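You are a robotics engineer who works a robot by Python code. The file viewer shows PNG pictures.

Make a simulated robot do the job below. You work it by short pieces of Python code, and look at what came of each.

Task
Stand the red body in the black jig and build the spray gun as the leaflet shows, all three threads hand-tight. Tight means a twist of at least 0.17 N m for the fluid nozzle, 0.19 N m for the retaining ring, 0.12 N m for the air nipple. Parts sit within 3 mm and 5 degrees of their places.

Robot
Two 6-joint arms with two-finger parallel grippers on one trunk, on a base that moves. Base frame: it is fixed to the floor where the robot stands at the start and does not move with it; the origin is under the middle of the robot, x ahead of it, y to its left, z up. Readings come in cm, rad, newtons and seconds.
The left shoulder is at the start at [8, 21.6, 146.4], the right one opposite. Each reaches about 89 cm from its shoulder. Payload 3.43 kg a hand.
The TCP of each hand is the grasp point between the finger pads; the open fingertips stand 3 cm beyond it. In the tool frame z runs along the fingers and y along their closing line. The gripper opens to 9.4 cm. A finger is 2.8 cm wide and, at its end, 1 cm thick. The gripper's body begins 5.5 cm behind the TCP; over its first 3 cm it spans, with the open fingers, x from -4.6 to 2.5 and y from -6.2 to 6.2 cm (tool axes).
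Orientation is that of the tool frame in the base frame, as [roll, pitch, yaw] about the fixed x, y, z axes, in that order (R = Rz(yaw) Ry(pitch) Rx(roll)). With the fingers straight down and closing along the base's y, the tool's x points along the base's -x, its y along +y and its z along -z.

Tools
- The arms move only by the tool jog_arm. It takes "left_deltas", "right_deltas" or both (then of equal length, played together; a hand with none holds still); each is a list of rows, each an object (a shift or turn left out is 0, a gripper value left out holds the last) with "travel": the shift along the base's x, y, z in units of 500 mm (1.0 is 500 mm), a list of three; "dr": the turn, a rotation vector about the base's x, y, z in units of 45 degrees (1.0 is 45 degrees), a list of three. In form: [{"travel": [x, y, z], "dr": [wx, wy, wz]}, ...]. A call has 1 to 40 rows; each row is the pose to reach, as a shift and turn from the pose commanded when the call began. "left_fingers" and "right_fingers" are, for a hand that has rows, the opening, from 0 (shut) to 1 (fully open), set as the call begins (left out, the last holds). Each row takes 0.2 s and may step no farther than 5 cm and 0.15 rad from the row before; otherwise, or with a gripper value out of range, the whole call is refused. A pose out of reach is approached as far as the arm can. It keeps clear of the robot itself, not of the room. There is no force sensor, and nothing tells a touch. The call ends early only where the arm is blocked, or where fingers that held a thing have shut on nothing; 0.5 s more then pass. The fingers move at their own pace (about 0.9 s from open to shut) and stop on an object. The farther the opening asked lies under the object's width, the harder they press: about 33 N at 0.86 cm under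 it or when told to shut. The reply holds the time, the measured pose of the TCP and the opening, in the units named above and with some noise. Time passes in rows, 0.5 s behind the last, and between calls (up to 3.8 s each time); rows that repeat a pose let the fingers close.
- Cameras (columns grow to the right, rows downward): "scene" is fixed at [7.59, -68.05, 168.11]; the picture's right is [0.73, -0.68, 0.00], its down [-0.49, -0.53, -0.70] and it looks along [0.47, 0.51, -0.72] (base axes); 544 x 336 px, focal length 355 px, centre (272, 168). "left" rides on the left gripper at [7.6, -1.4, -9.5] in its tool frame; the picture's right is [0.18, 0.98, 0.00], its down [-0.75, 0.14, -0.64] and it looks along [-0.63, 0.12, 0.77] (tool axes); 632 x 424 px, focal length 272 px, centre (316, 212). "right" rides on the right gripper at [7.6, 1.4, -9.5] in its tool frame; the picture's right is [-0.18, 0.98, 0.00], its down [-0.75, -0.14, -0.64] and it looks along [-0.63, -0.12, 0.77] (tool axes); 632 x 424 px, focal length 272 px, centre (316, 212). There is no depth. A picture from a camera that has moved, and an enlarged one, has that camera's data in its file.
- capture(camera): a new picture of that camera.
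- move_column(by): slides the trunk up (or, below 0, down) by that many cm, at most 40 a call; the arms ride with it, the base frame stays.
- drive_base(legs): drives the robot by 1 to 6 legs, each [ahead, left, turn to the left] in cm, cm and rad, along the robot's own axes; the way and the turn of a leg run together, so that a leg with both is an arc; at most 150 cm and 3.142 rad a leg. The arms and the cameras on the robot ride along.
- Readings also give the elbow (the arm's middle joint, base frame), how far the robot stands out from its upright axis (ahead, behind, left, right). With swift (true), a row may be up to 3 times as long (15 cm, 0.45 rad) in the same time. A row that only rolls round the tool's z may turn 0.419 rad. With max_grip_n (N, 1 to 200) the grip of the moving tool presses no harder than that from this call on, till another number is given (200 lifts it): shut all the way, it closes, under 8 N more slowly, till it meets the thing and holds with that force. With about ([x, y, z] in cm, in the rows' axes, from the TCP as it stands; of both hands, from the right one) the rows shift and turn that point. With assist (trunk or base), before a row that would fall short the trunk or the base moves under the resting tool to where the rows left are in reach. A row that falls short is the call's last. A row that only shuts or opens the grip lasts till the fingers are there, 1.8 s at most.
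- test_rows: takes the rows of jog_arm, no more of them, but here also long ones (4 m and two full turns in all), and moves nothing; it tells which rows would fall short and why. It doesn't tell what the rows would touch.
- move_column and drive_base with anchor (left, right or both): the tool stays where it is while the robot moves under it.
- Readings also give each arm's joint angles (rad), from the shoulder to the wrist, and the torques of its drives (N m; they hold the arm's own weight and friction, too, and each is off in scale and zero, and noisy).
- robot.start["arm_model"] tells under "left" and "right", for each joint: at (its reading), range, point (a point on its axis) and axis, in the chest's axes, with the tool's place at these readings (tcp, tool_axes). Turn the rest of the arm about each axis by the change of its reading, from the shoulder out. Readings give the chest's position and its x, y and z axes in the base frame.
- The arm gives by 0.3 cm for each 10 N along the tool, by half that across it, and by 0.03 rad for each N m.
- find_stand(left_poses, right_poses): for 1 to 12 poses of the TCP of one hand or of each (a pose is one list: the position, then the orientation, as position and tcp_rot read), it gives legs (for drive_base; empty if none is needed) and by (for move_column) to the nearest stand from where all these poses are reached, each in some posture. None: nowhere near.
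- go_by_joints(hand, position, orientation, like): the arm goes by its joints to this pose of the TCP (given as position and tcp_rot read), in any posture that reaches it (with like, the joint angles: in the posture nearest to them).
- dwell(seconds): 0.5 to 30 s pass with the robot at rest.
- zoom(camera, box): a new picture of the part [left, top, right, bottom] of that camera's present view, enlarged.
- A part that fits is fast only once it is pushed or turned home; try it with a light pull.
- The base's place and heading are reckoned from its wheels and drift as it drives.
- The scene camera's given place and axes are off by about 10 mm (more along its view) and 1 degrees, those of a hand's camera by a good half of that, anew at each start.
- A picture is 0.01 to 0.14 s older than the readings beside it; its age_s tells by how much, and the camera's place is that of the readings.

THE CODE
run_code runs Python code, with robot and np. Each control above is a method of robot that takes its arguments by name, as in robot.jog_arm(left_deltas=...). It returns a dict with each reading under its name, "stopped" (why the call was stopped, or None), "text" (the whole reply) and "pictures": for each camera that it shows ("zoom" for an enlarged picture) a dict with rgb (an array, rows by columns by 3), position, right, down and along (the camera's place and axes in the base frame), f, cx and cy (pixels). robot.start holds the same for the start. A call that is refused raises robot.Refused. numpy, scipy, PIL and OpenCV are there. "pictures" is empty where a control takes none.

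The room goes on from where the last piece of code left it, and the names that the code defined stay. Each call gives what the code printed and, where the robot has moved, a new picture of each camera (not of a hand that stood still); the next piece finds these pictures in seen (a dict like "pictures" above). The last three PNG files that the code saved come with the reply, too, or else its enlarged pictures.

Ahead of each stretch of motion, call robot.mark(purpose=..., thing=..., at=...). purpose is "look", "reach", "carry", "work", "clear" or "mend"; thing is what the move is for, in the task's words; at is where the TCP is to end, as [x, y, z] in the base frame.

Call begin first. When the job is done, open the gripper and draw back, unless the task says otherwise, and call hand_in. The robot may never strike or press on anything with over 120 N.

Request:
begin()

```text
The code runs in /workdir/runs/start0.
clock: 0.0
left_position: [59.85, 16.96, 99.96]
left_tcp_rot: [3.141, 0.0, 3.141]
left_grip_width: 9.4
left_joint angles: [-0.089, 0.494, 0.0, 1.328, 0.0, -1.822, 0.087]
left_joint torques: [-0.17, 20.51, -0.77, 7.85, -0.06, 0.25, 0.05]
left_elbow: [28.34, 19.75, 116.23]
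right_position: [42.08, -59.9, 99.82]
right_tcp_rot: [3.141, 0.0, 3.141]
right_grip_width: 9.41
right_joint angles: [0.843, 0.471, 0.0, 1.36, 0.0, -1.831, -0.843]
right_joint torques: [0.2, 16.68, 0.55, 7.13, 0.15, 0.02, 0.01]
right_elbow: [20.99, -36.46, 115.7]
trunk travel left (down, up): [-79.5, 4.5]
robot x, y, heading: [0.0, -0.21, 0.004]
stands out: [64.5, 33.2, 30.4, 66.2]
chest position: [0.06, -0.1, 146.38]
chest axes: [[1.0, 0.0, -0.0002], [0.0, 1.0, 0.0001], [0.0002, -0.0001, 1.0]]
at 0 s; pictures: scene, right, left
```

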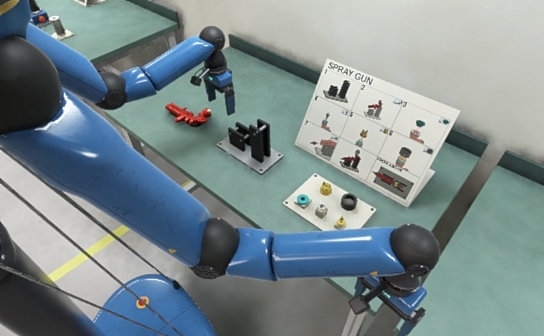

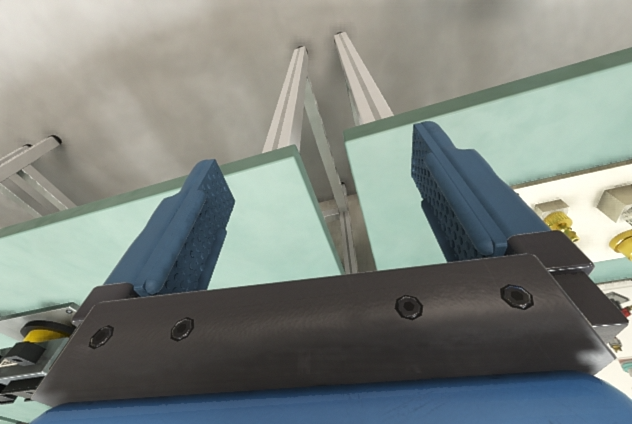

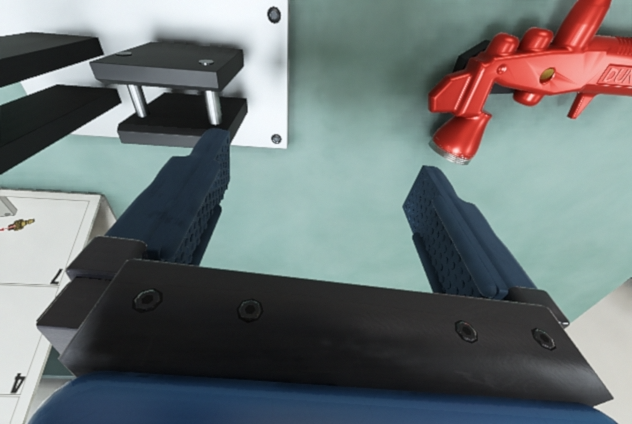

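```python
from PIL import Image
import json
print(robot.start.keys())
print(robot.start['arm_model'])
def Z(cam, box, name=None):
    r=robot.zoom(camera=cam, box=box)
    p=r['pictures']['zoom']
    if name: Image.fromarray(p['rgb']).save(name)
    return p
pl=Z('scene',[290,50,470,210],'leaf.png')
print({k:(v if k!='rgb' else v.shape) for k,v in pl.items()})
pp=Z('scene',[275,165,385,240],'parts.png')
pj=Z('scene',[155,85,295,180],'jig.png')
```

```text
dict_keys(['stopped', 'text', 'clock', 'left_position', 'left_tcp_rot', 'left_grip_width', 'left_joint angles', 'left_joint torques', 'left_elbow', 'right_position', 'right_tcp_rot', 'right_grip_width', 'right_joint angles', 'right_joint torques', 'right_elbow', 'trunk travel left (down, up)', 'robot x, y, heading', 'stands out', 'chest position', 'chest axes', 'pictures', 'arm_model'])
{'left': {'at': [-0.08814, 0.49306, 0.0, 1.32802, -0.00017, -1.82125, 0.08779], 'range': [[-1.8675, 1.8675], [-1.15192, 2.16421], [0.0, 0.0], [0.03491, 2.56563], [-2.86234, 2.86234], [-2.00713, 2.00713], [-3.00197, 3.00197]], 'point': [[7.96, 21.58, 10.21], [7.96, 21.58, 0.02], [13.09, 21.12, -9.56], [28.31, 19.78, -30.15], [39.03, 18.83, -31.21], [59.87, 16.99, -25.86], [59.87, 16.99, -32.86]], 'axis': [[-0.0002, 0.0001, 1.0], [-0.088, -0.9961, 0.0001], [0.0, 0.0, 0.0], [-0.088, -0.9961, 0.0001], [-0.965, 0.0853, -0.248], [-0.088, -0.9961, 0.0], [-0.0002, 0.0, 1.0]], 'slides': [False, False, False, False, False, False, False], 'tcp': [59.87, 16.99, -46.36], 'tool_axes': [[-1.0, 0.0003, -0.0002], [0.0003, 1.0, 0.0], [0.0002, 0.0, -1.0]]}, 'right': {'at': [0.84369, 0.47124, 0.0, 1.36048, 0.0, -1.83172, -0.84352], 'range': [[-1.8675, 1.8675], [-1.15192, 2.16421], [0.0, 0.0], [0.03491, 2.56563], [-2.86234, 2.86234], [-2.00713, 2.00713], [-3.00197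, 3.00197]], 'point': [[7.96, -21.55, 10.21], [7.96, -21.55, 0.03], [11.25, -25.24, -9.66], [21.1, -36.31, -30.58], [28.26, -44.36, -31.54], [42.13, -59.94, -25.96], [42.13, -59.94, -32.96]], 'axis': [[0.0002, -0.0001, -1.0], [-0.747, -0.6648, -0.0001], [0.0, 0.0, 0.0], [-0.747, -0.6648, -0.0001], [0.6422, -0.7217, 0.2582], [-0.7471, -0.6648, -0.0001], [0.0002, -0.0001, -1.0]], 'slides': [False, False, False, False, False, False, False], 'tcp': [42.14, -59.94, -46.46], 'tool_axes': [[-1.0, 0.0001, -0.0002], [0.0001, 1.0, -0.0001], [0.0002, -0.0001, -1.0]]}}
{'position': array([  7.59, -68.05, 168.11]), 'right': array([ 0.7349, -0.6782,  0.    ]), 'down': array([-0.486 , -0.5266, -0.6975]), 'along': array([ 0.473 ,  0.5125, -0.7166]), 'f': 746.3, 'cx': 45.2, 'cy': 247.8, 'age_s': 0.101, 'rgb': (336, 544, 3)}
at 0 s; pictures: leaf.png, parts.png, jig.png
```

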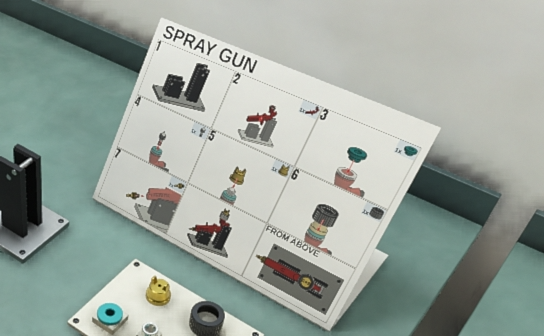

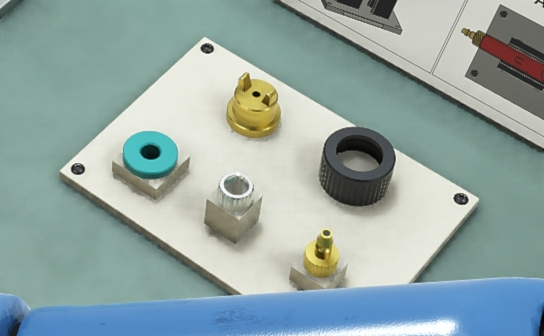

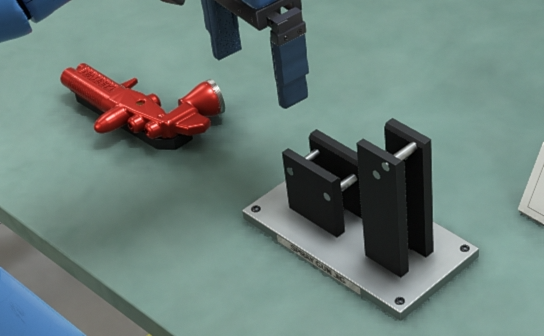

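```python
def ZZ(cam, box, name, s=2):
    p=Z(cam,box)
    im=Image.fromarray(p['rgb']); im=im.resize((im.width*s,im.height*s),Image.LANCZOS); im.save(name); return p
ZZ('scene',[315,65,405,125],'a.png')
ZZ('scene',[295,95,385,175],'b.png')
ZZ('scene',[375,95,455,180],'c.png')
```

```text
at 0 s; pictures: a.png, b.png, c.png
```

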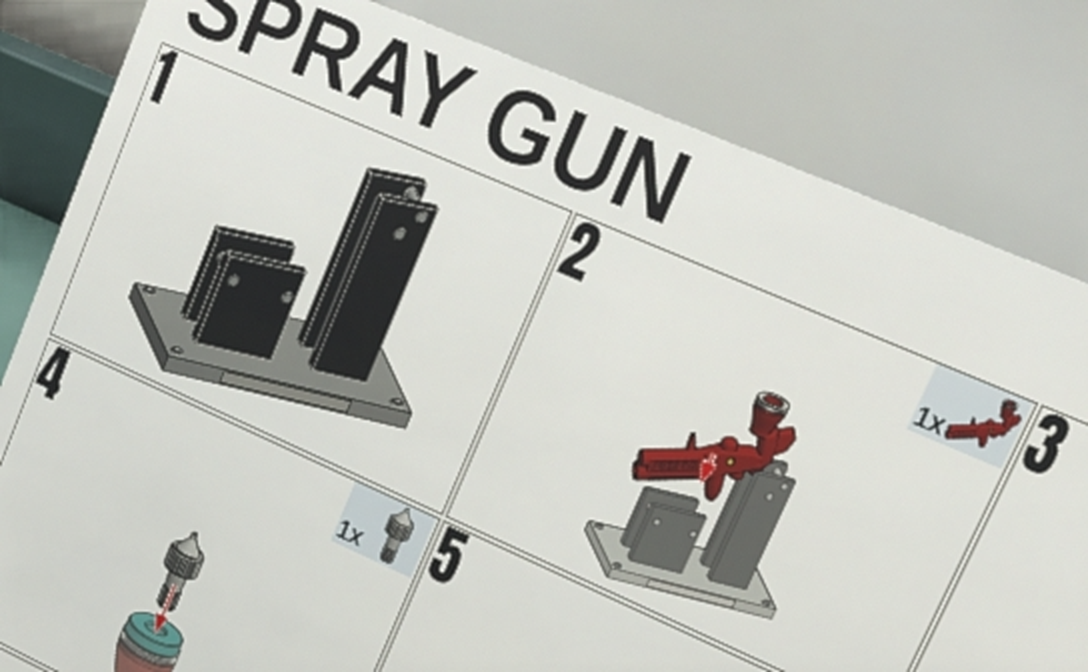

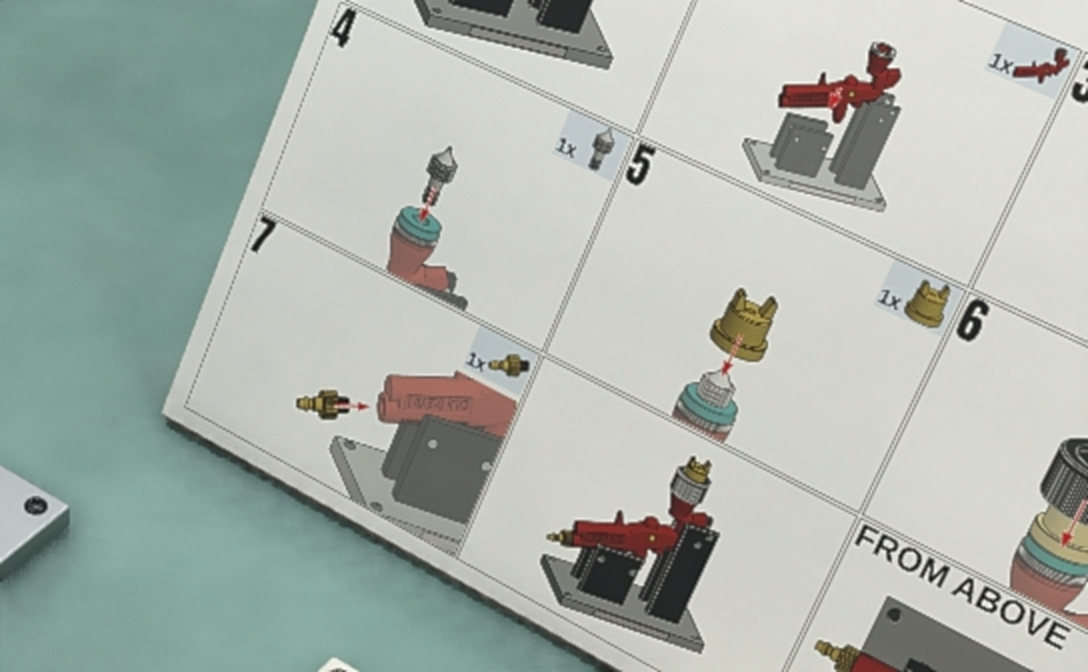

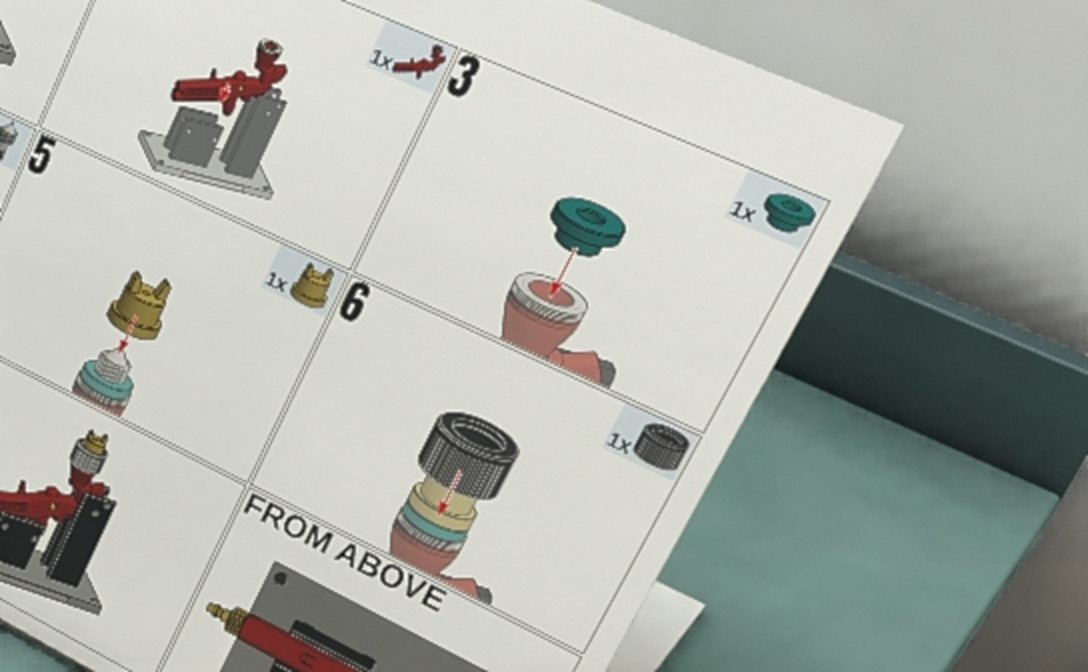

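```python
ZZ('scene',[365,150,425,200],'a.png')
ZZ('scene',[328,138,378,178],'b.png')
ZZ('scene',[350,90,400,130],'c.png')
```

```text
at 0 s; pictures: a.png, b.png, c.png
```

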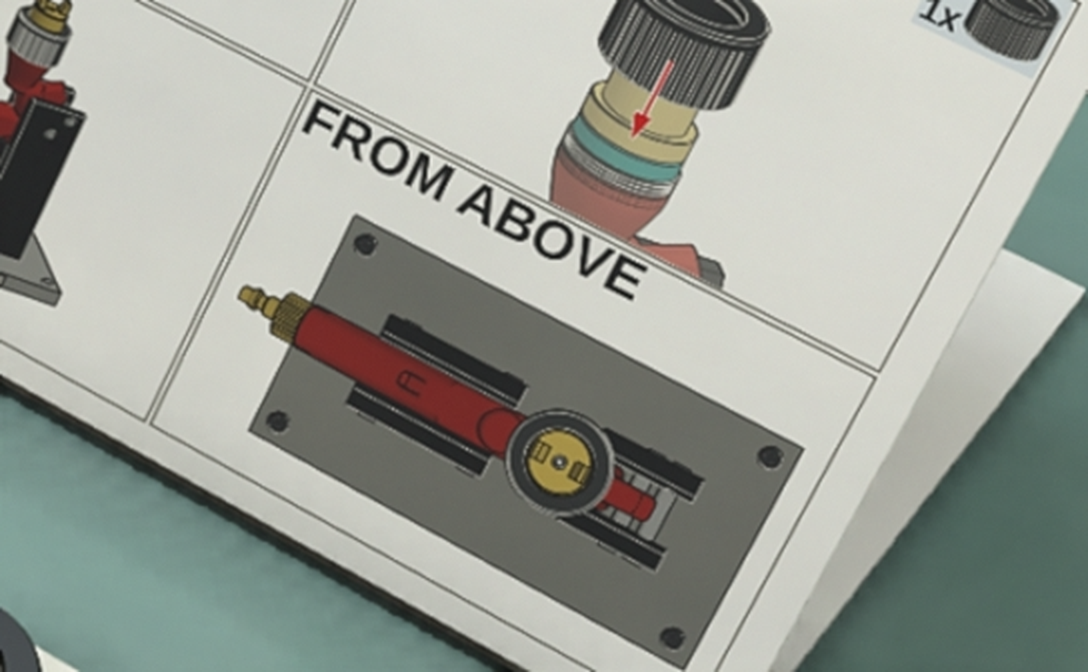

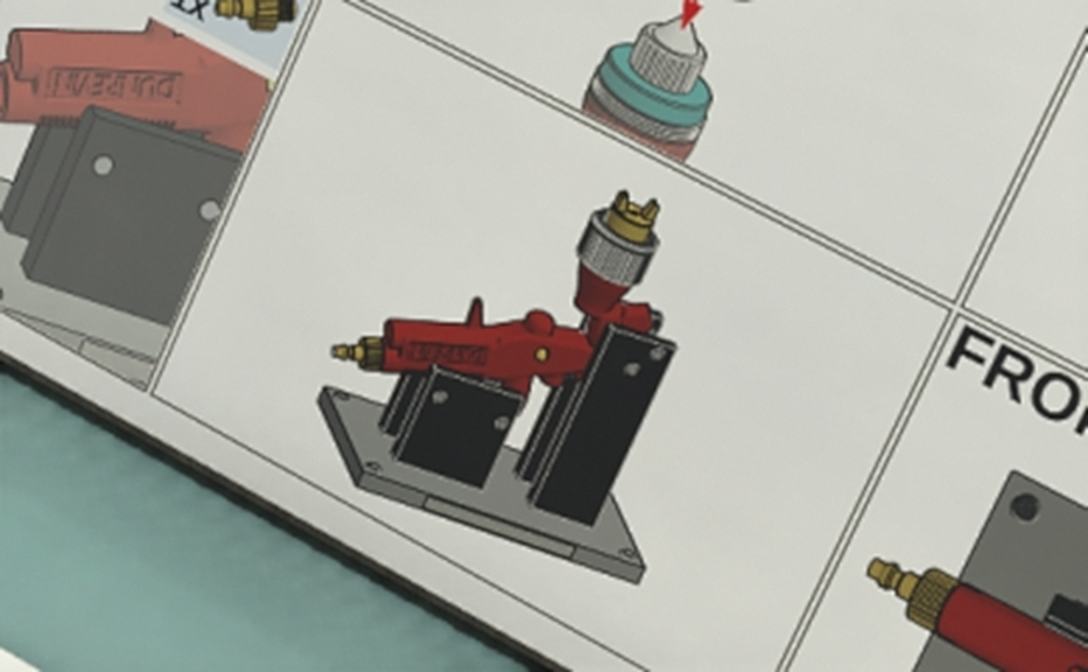

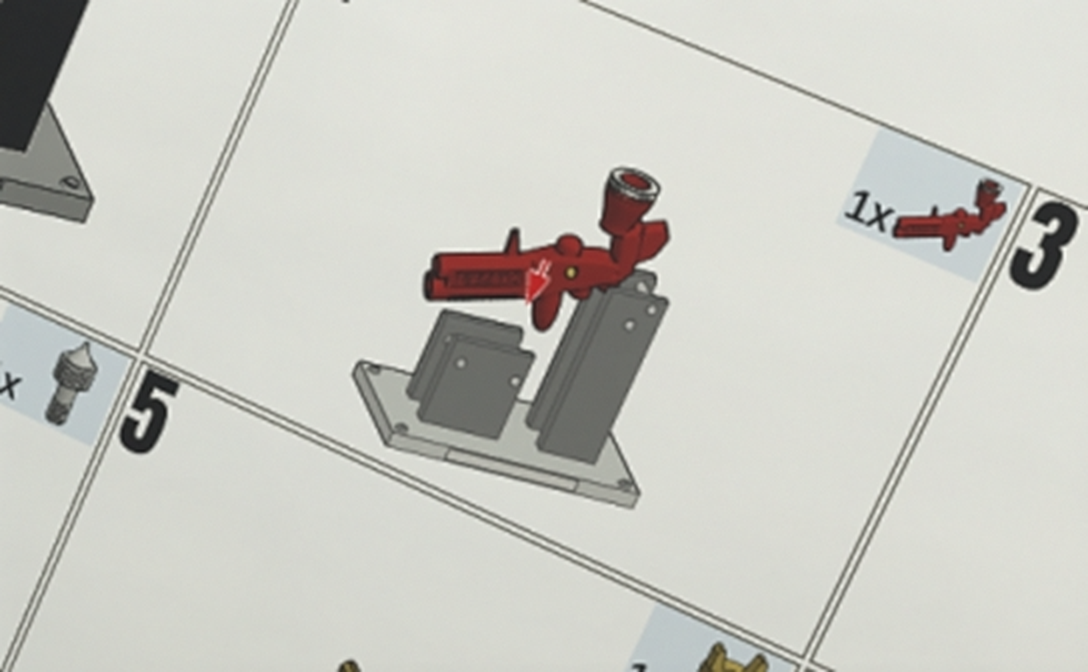

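```python
pb=ZZ('scene',[145,88,235,144],'a.png')
pj=ZZ('scene',[205,115,295,175],'b.png')
pt=ZZ('scene',[283,174,378,234],'c.png')
for p in (pb,pj,pt): print({k:(v if k!='rgb' else v.shape) for k,v in p.items()})
```

```text
{'position': array([  7.59, -68.05, 168.11]), 'right': array([ 0.7349, -0.6782,  0.    ]), 'down': array([-0.486 , -0.5266, -0.6975]), 'along': array([ 0.473 ,  0.5125, -0.7166]), 'f': 2132.3, 'cx': 764.0, 'cy': 480.0, 'age_s': 0.101, 'rgb': (336, 544, 3)}
{'position': array([  7.59, -68.05, 168.11]), 'right': array([ 0.7349, -0.6782,  0.    ]), 'down': array([-0.486 , -0.5266, -0.6975]), 'along': array([ 0.473 ,  0.5125, -0.7166]), 'f': 1990.1, 'cx': 395.2, 'cy': 296.8, 'age_s': 0.101, 'rgb': (336, 544, 3)}
{'position': array([  7.59, -68.05, 168.11]), 'right': array([ 0.7349, -0.6782,  0.    ]), 'down': array([-0.486 , -0.5266, -0.6975]), 'along': array([ 0.473 ,  0.5125, -0.7166]), 'f': 1990.1, 'cx': -55.6, 'cy': -33.6, 'age_s': 0.101, 'rgb': (336, 544, 3)}
at 0 s; pictures: a.png, b.png, c.png
```

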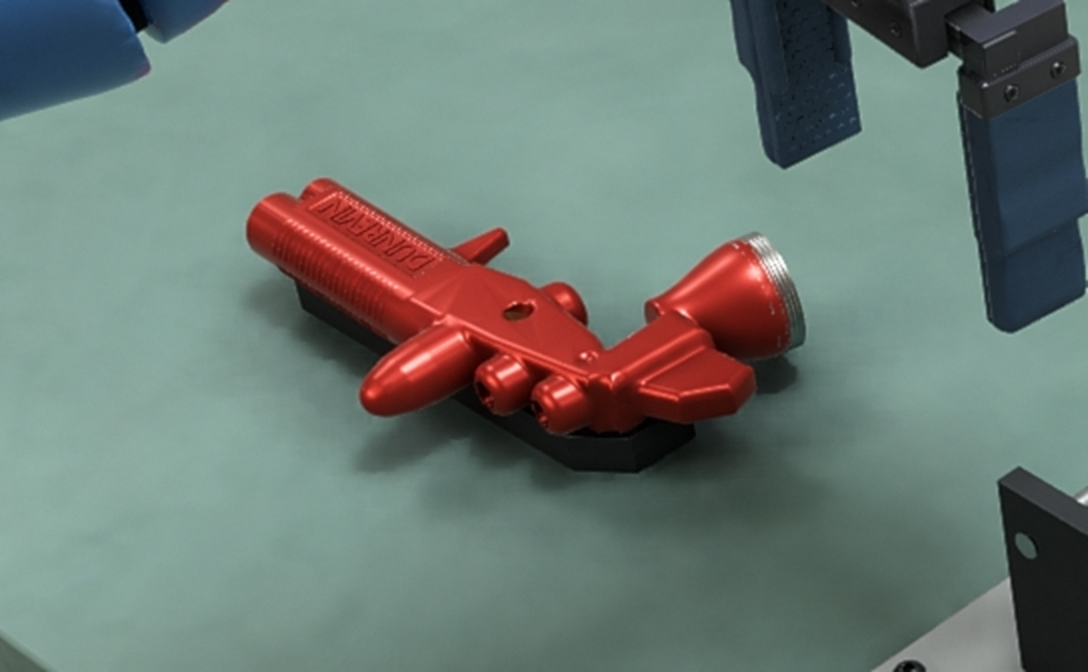

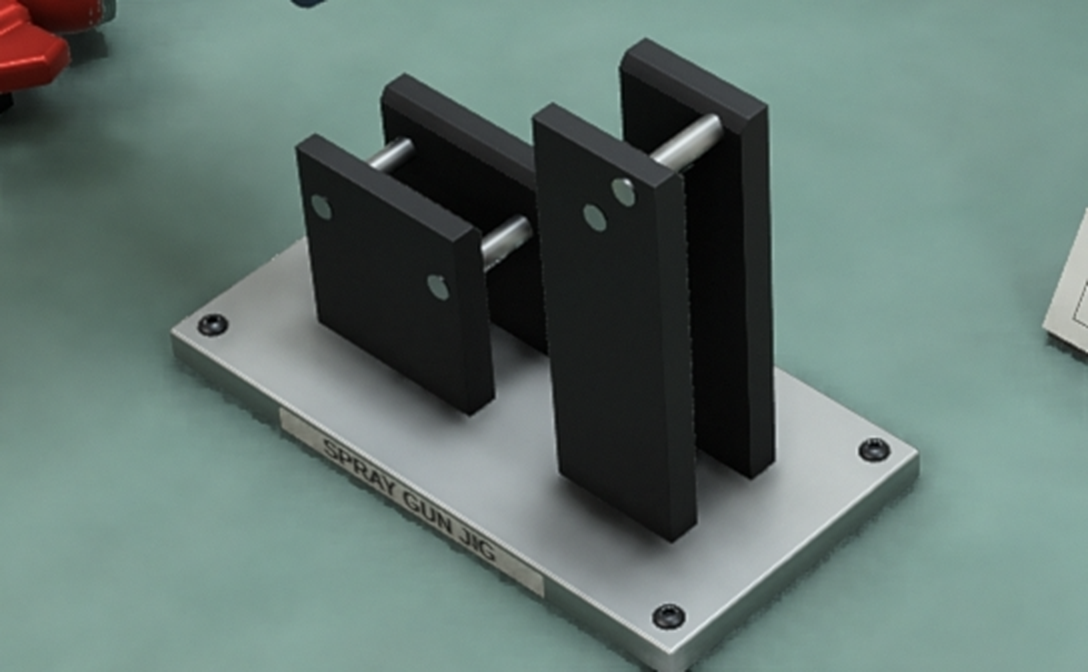

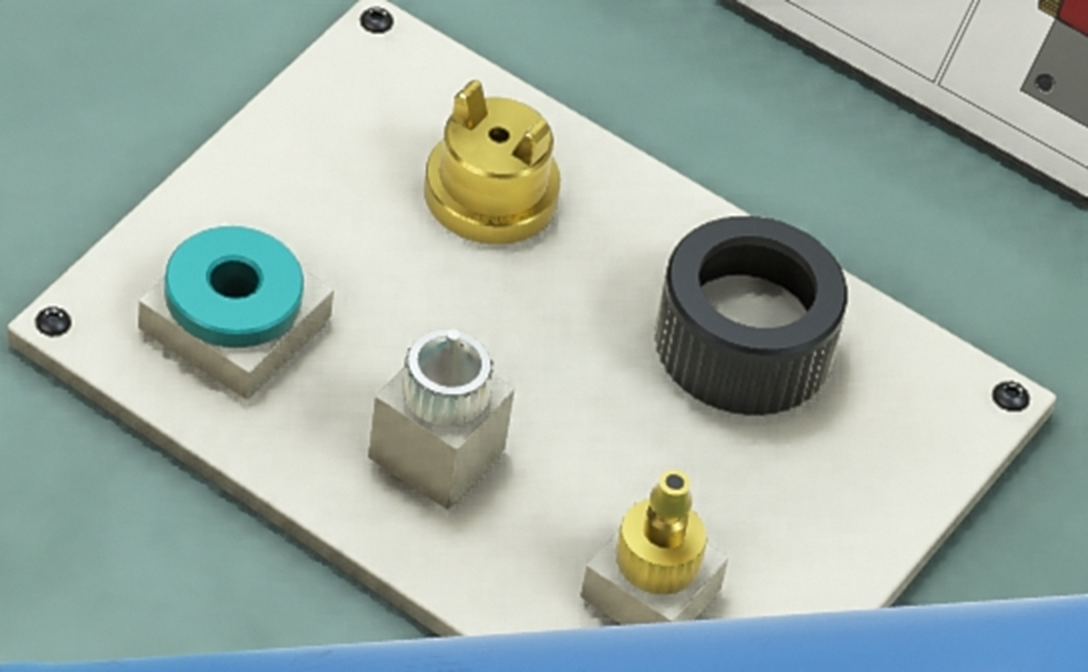

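```python
import cv2
L0=robot.capture(camera='left')['pictures']['left']
S0=robot.capture(camera='scene')['pictures']['scene']
R0=robot.capture(camera='right')['pictures']['right']
print({k:(v if k!='rgb' else v.shape) for k,v in L0.items()})
lb=ZZ('left',[410,0,632,170],'a.png')
lj=ZZ('left',[0,0,310,190],'b.png')
Image.fromarray(S0['rgb']).resize((1632,1008),Image.LANCZOS).save('c.png')
for p in (lb,lj): print({k:(v if k!='rgb' else v.shape) for k,v in p.items()})
```

```text
{'position': array([ 52.35,  15.44, 109.47]), 'right': array([-0.1843,  0.9829,  0.0011]), 'down': array([0.7534, 0.1406, 0.6423]), 'along': array([ 0.6311,  0.1192, -0.7665]), 'f': 272.0, 'cx': 316.0, 'cy': 212.0, 'age_s': 0.024, 'rgb': (424, 632, 3)}
{'position': array([ 52.35,  15.44, 109.47]), 'right': array([-0.1843,  0.9829,  0.0011]), 'down': array([0.7534, 0.1406, 0.6423]), 'along': array([ 0.6311,  0.1192, -0.7665]), 'f': 678.4, 'cx': -156.1, 'cy': 528.8, 'age_s': 0.024, 'rgb': (424, 632, 3)}
{'position': array([ 52.35,  15.44, 109.47]), 'right': array([-0.1843,  0.9829,  0.0011]), 'down': array([0.7534, 0.1406, 0.6423]), 'along': array([ 0.6311,  0.1192, -0.7665]), 'f': 554.5, 'cx': 644.2, 'cy': 432.2, 'age_s': 0.024, 'rgb': (424, 632, 3)}
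at 0 s; pictures: a.png, b.png, c.png
```

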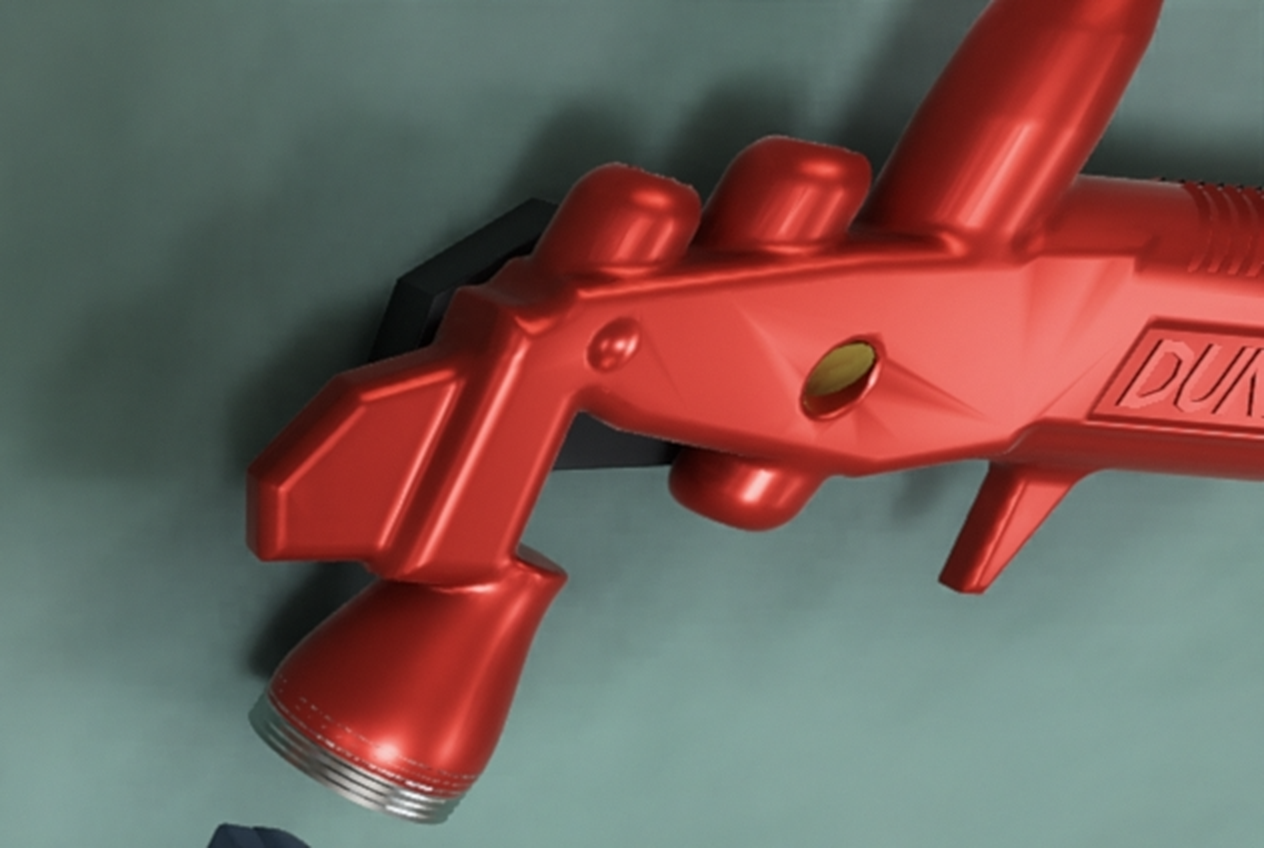

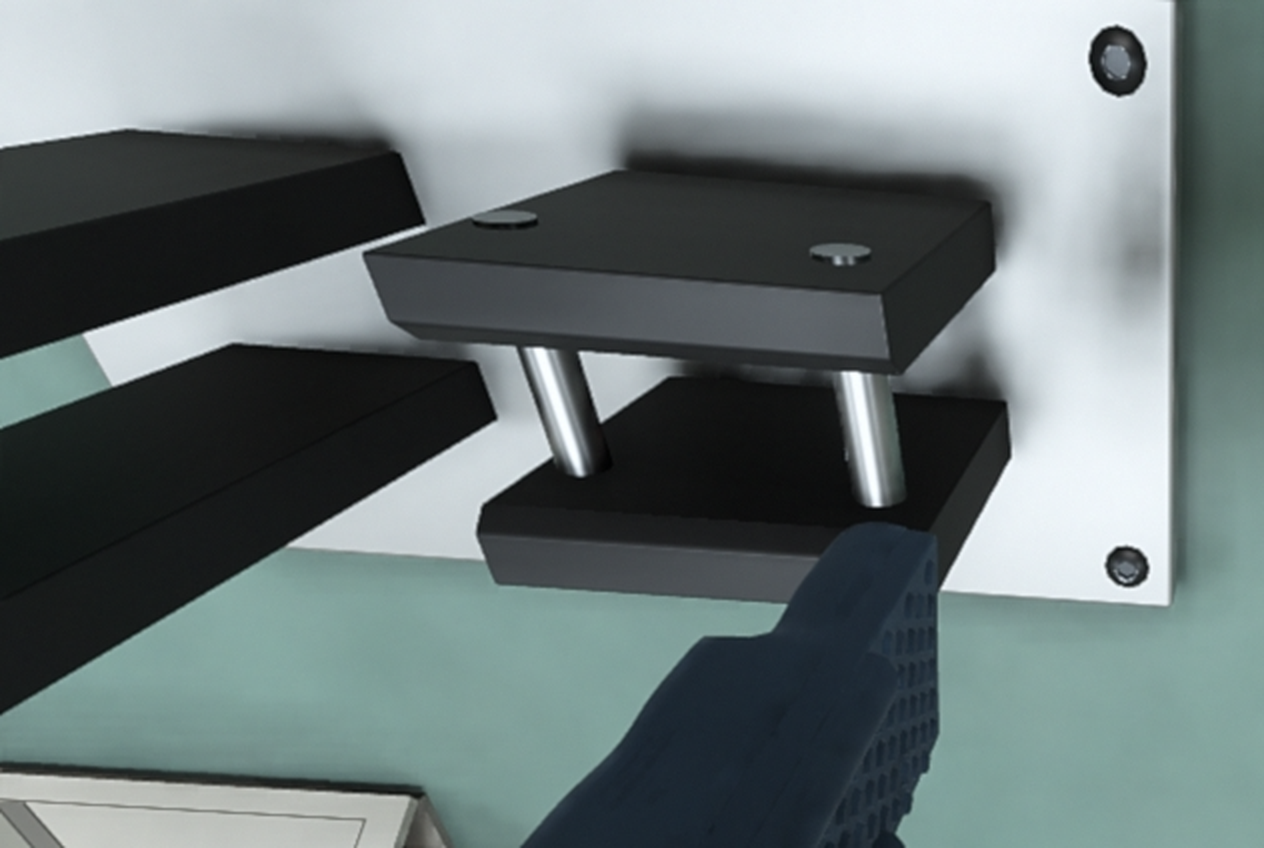

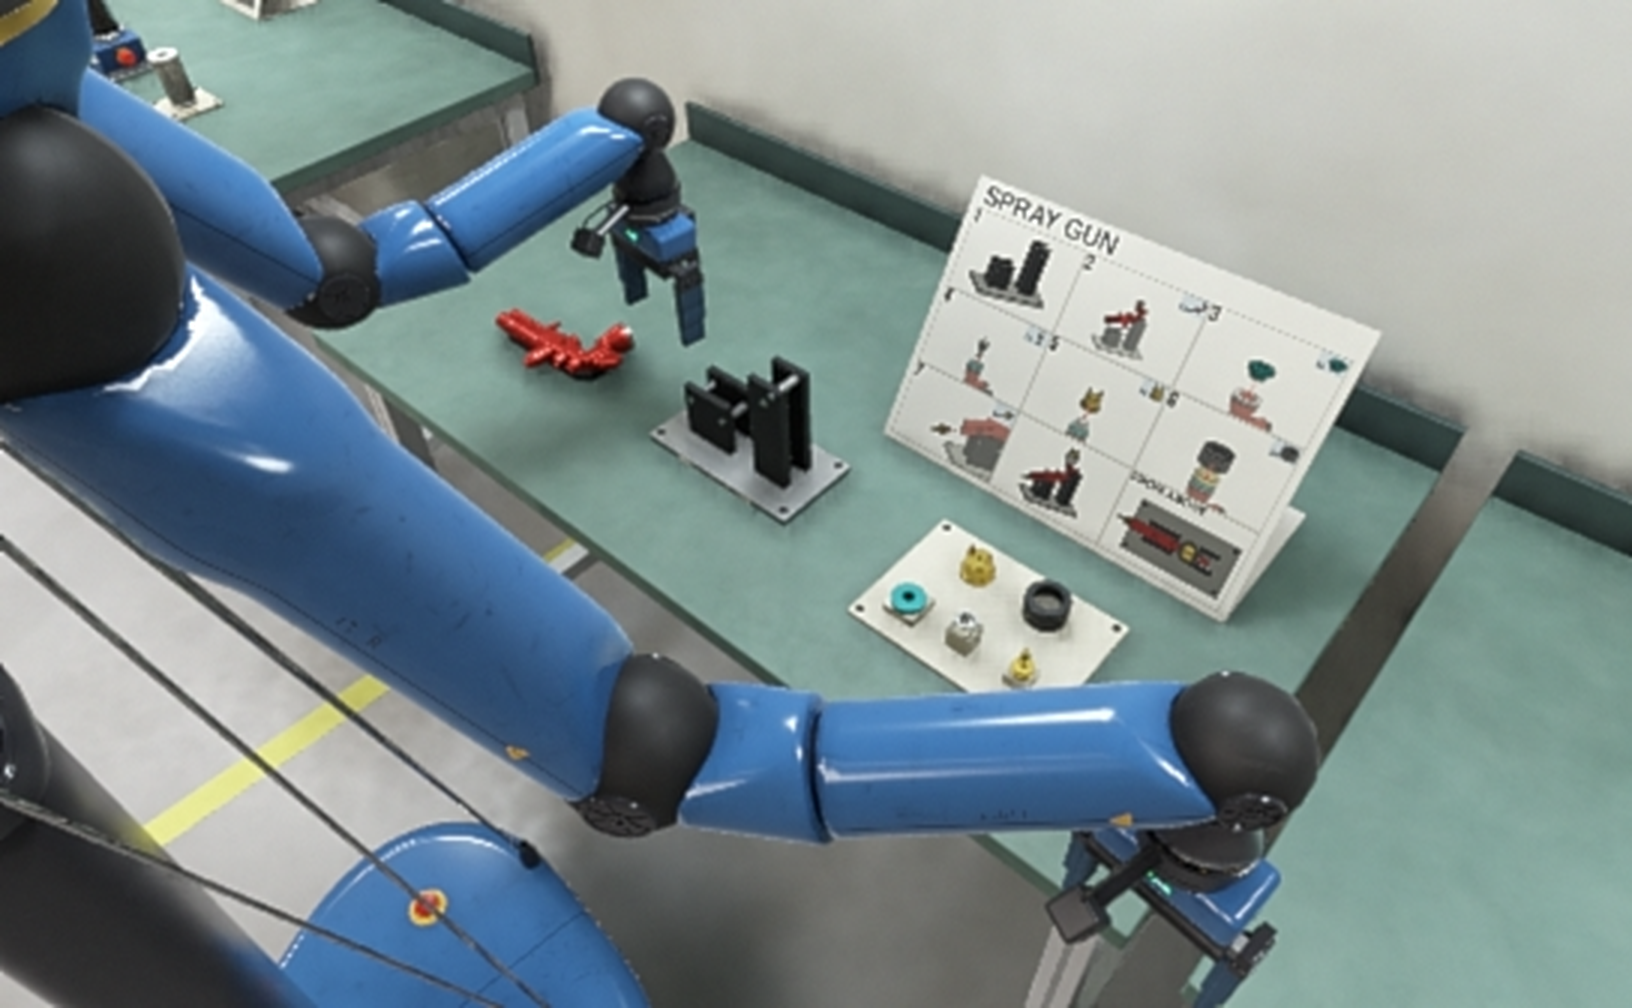

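```python
np.set_printoptions(precision=3,suppress=True,linewidth=160)
from scipy.spatial.transform import Rotation as Rot
def ray(p,u,v,s=1):
    if s!=1: u=(u+0.5)/s-0.5; v=(v+0.5)/s-0.5
    u+=0.5;v+=0.5
    d=p['along']+p['right']*(u-p['cx'])/p['f']+p['down']*(v-p['cy'])/p['f']
    return np.array(p['position'],float), d/np.linalg.norm(d)
def tri(*rays):
    A=np.zeros((3,3));b=np.zeros(3)
    for o,d in rays:
        M=np.eye(3)-np.outer(d,d);A+=M;b+=M@o
    x=np.linalg.solve(A,b)
    return x,[float(np.linalg.norm((np.eye(3)-np.outer(d,d))@(x-o))) for o,d in rays]
def onz(r,z):
    o,d=r; return o+d*(z-o[2])/d[2]
def proj(p,X,s=1):
    X=np.atleast_2d(X)-p['position']
    z=X@p['along']; u=p['cx']+p['f']*(X@p['right'])/z; v=p['cy']+p['f']*(X@p['down'])/z
    return np.c_[u*s-0.5,v*s-0.5]
for n,a,b in [('screwNL',(212,324),(1117,61)),('sTopL',(297,148),(883,294)),('sTopR',(456,241),(364,253)),('pinL',(321,207),(840,253)),('pinR',(437,287),(505,218)),('sBotL',(319,321),(990,202)),('sBotR',(471,415),(620,169)),('tBotL',(560,473),(399,152))]:
    print(n,*tri(ray(pj,*a,2),ray(lj,*b,2)))
for n,a,b in [('hole',(517,310),(842,376)),('rivet',(589,356),(613,345)),('trig',(503,235),(965,585)),('fintip1',(752,368),(270,555))]:
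    print(n,*tri(ray(pb,*a,2),ray(lb,*b,2)))
```

```text
screwNL [55.724 12.269 85.335] [1.2521618379688124, 1.2521618379688197]
sTopL [58.409 10.052 91.935] [1.088089951840403, 1.088089951840396]
sTopR [59.021  3.053 92.299] [0.9871937516292525, 0.987193751629244]
pinL [58.34   8.984 90.382] [1.0557002691319401, 1.0557002691319417]
pinR [58.787  3.897 90.182] [0.9864049096086129, 0.9864049096086067]
sBotL [58.382 10.127 85.069] [1.183174591188318, 1.1831745911883285]
sBotR [59.046  3.326 85.225] [1.1230397629446554, 1.1230397629446727]
tBotL [59.405 -0.579 85.337] [1.0272429331220638, 1.027242933122077]
hole [54.682 29.434 90.514] [1.3193978311062926, 1.3193978311062906]
rivet [55.268 27.141 89.51 ] [1.4410957762553689, 1.4410957762553478]
trig [56.383 32.375 91.026] [1.276443782243245, 1.276443782243248]
fintip1 [59.788 25.809 86.689] [1.4408320686440894, 1.4408320686440574]
at 0 s; pictures: none, as the robot has not moved
```

```python
gl=ZZ('scene',[170,64,260,120],'a.png',3)
gr=ZZ('scene',[342,280,432,336],'b.png',3)
Image.fromarray(L0['rgb']).resize((632*3,424*3),Image.LANCZOS).save('c.png')
```

```text
at 0 s; pictures: a.png, b.png, c.png
```

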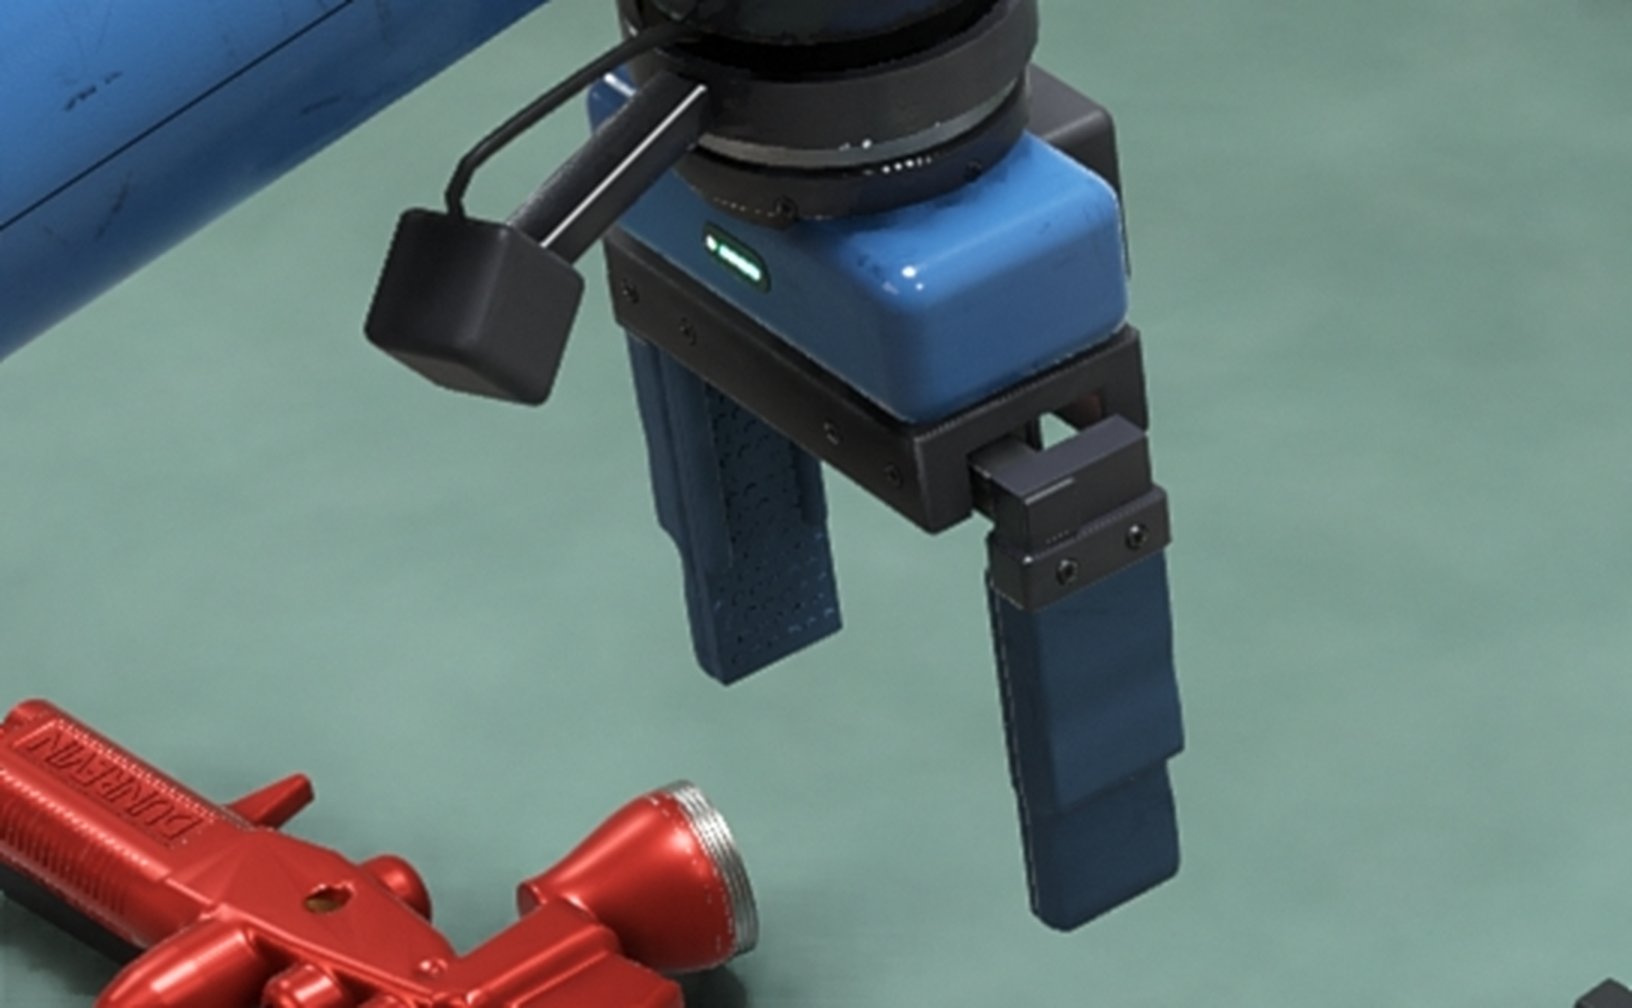

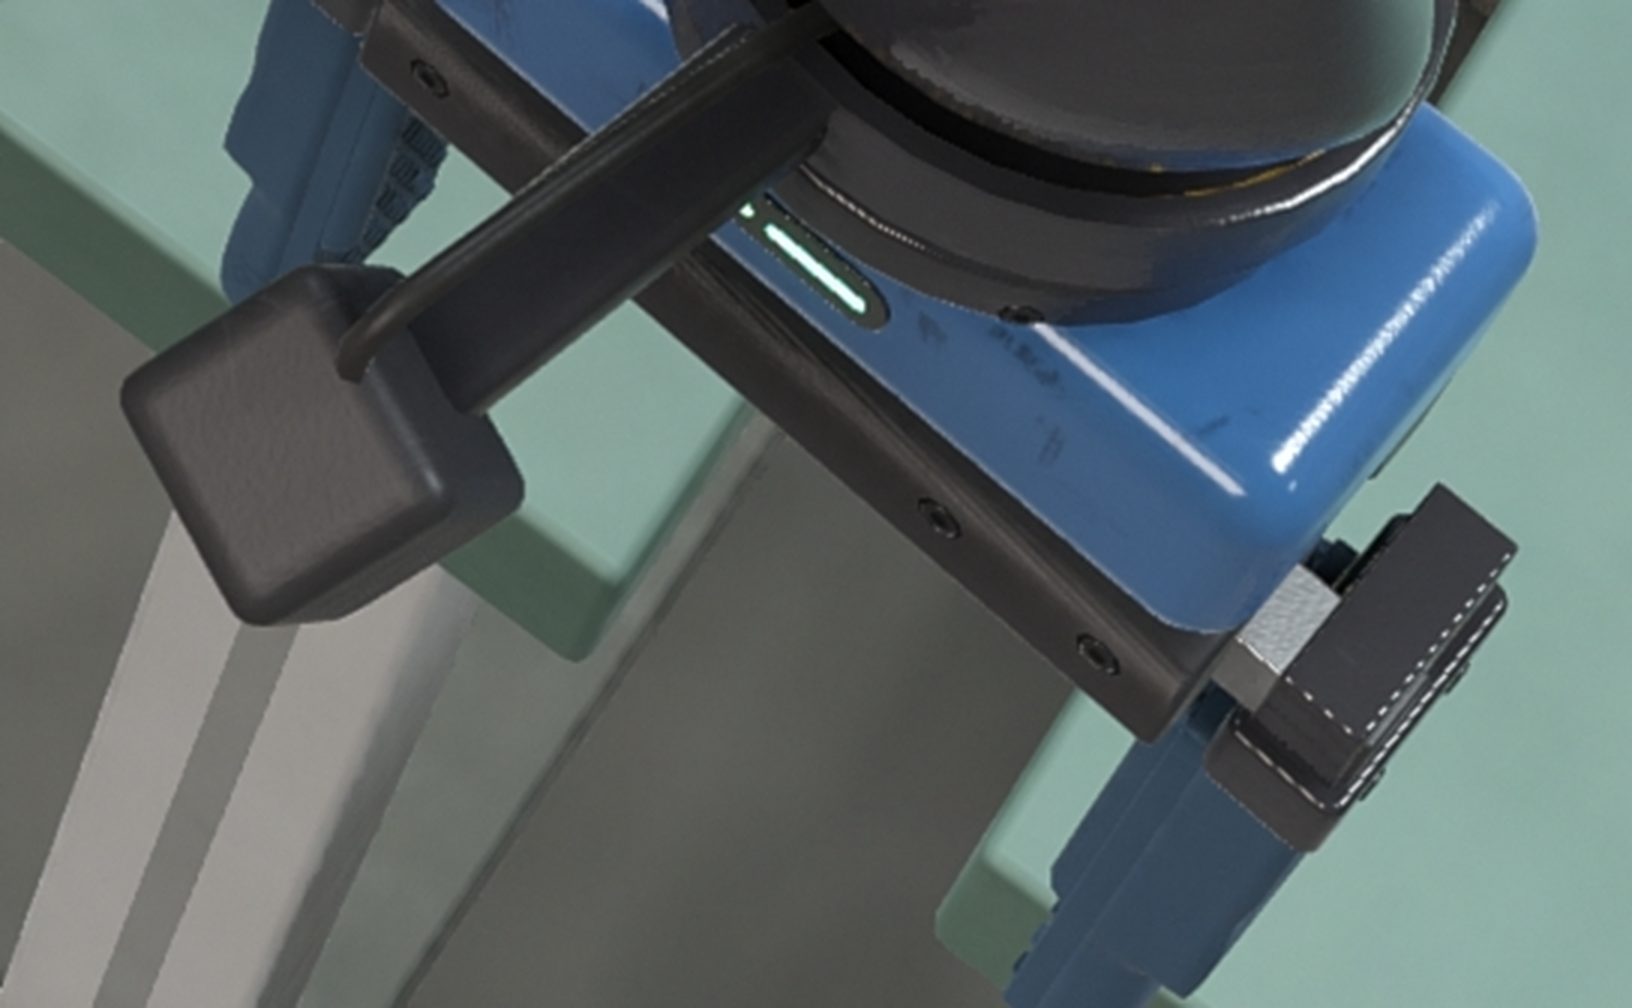

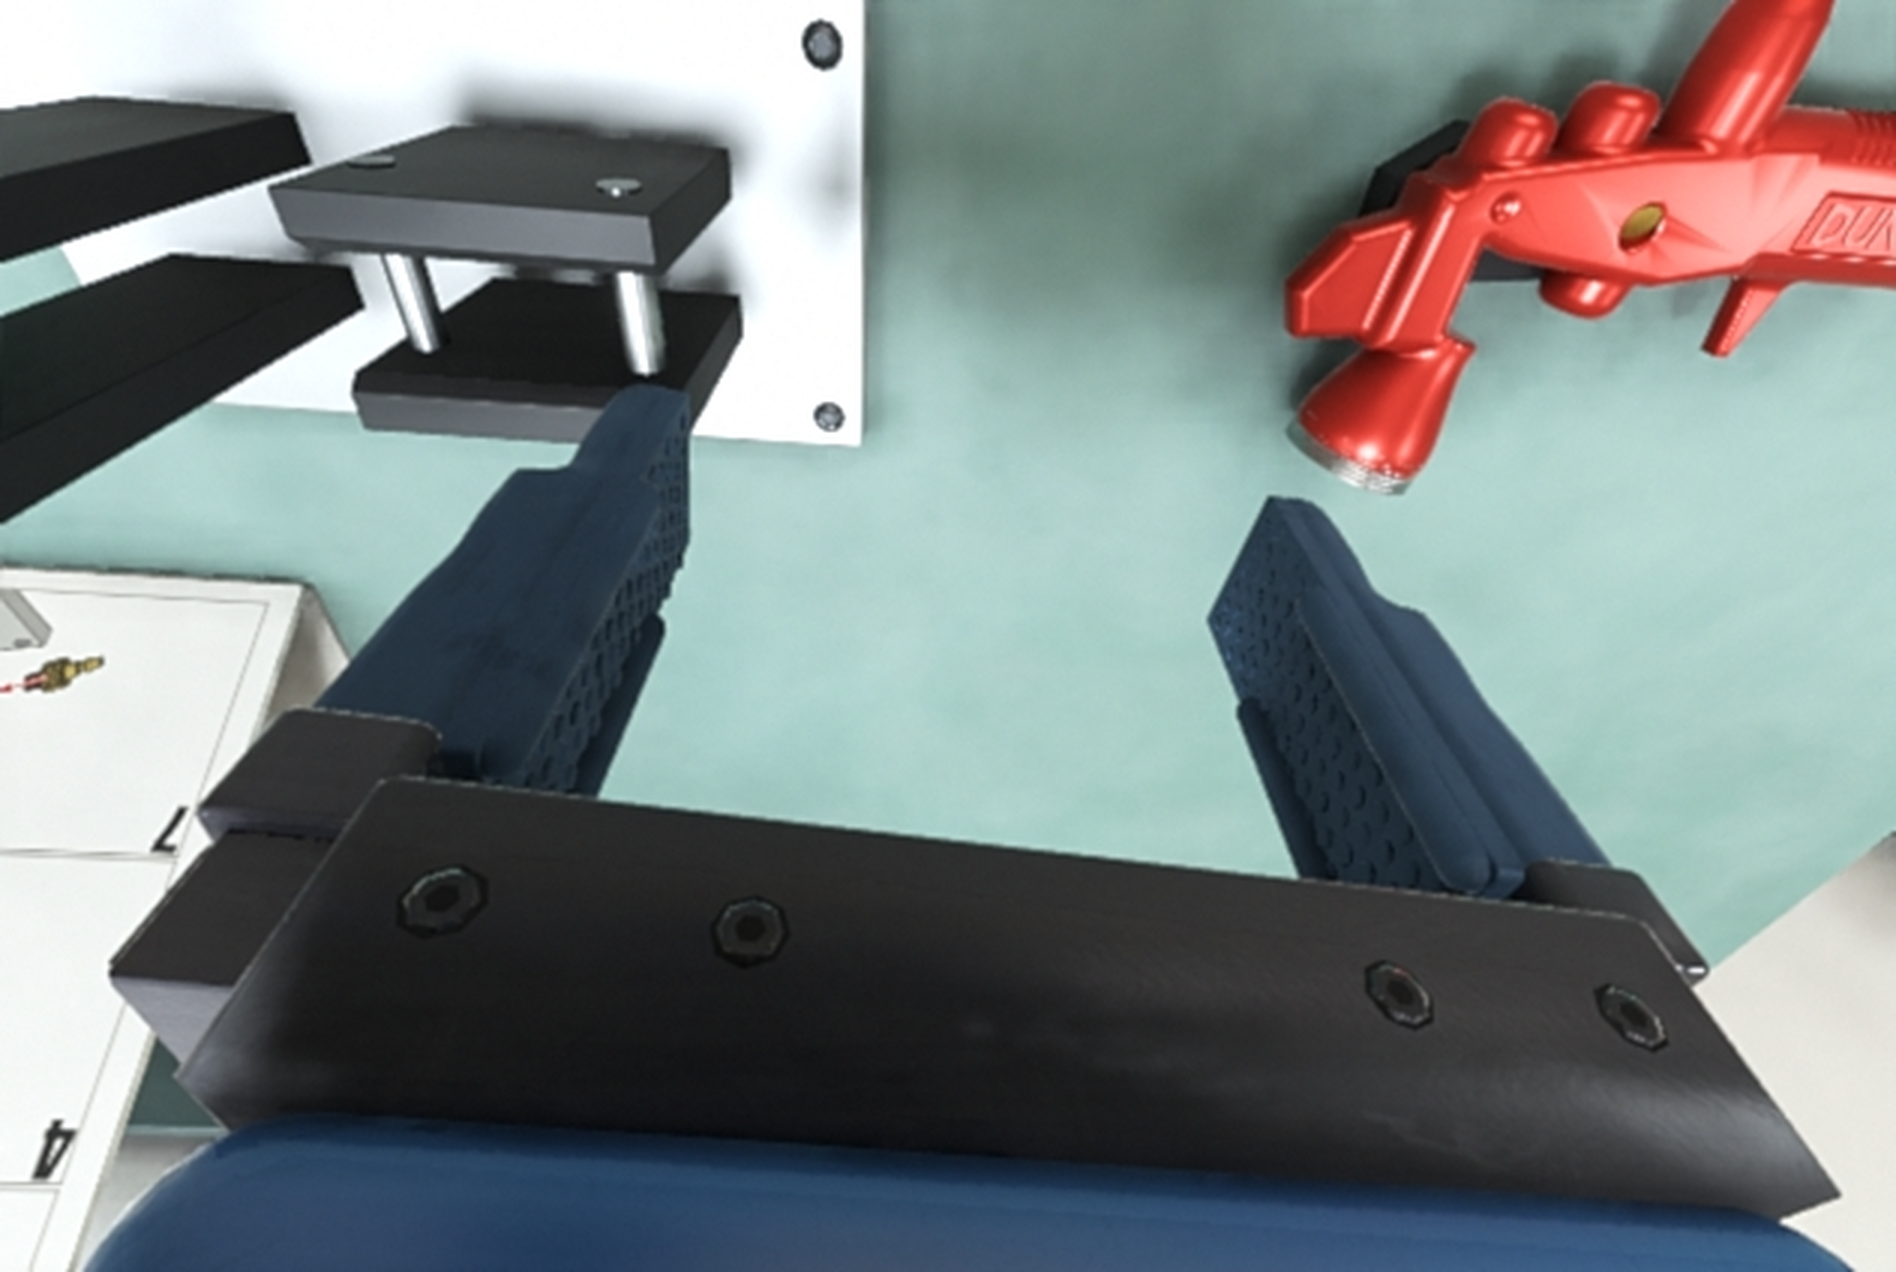

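```python
r=robot.capture(camera='right'); print(r.keys()); print(r['text'])
for i in range(4):
    r=robot.capture(camera='right'); p=r['pictures']['right']; print(p['position'],np.round(p['right'],4).tolist(),np.round(p['along'],4).tolist(), r.get('right_position'), r.get('right_joint torques'))
Image.fromarray(R0['rgb']).resize((632*3,424*3),Image.LANCZOS).save('c.png')
rt0=ZZ('right',[482,150,632,270],'a.png')
lf0=ZZ('left',[170,110,480,260],'b.png')
```

```text
dict_keys(['stopped', 'text', 'taken', 'pictures'])
taken
[ 34.49 -58.45 109.29] [0.1841, 0.9829, -0.0004] [0.6298, -0.1183, -0.7677] None None
[ 34.49 -58.45 109.29] [0.1841, 0.9829, -0.0004] [0.6298, -0.1183, -0.7677] None None
[ 34.49 -58.45 109.29] [0.1841, 0.9829, -0.0004] [0.6298, -0.1183, -0.7677] None None
[ 34.49 -58.45 109.29] [0.1841, 0.9829, -0.0004] [0.6298, -0.1183, -0.7677] None None
at 0 s; pictures: c.png, a.png, b.png
```

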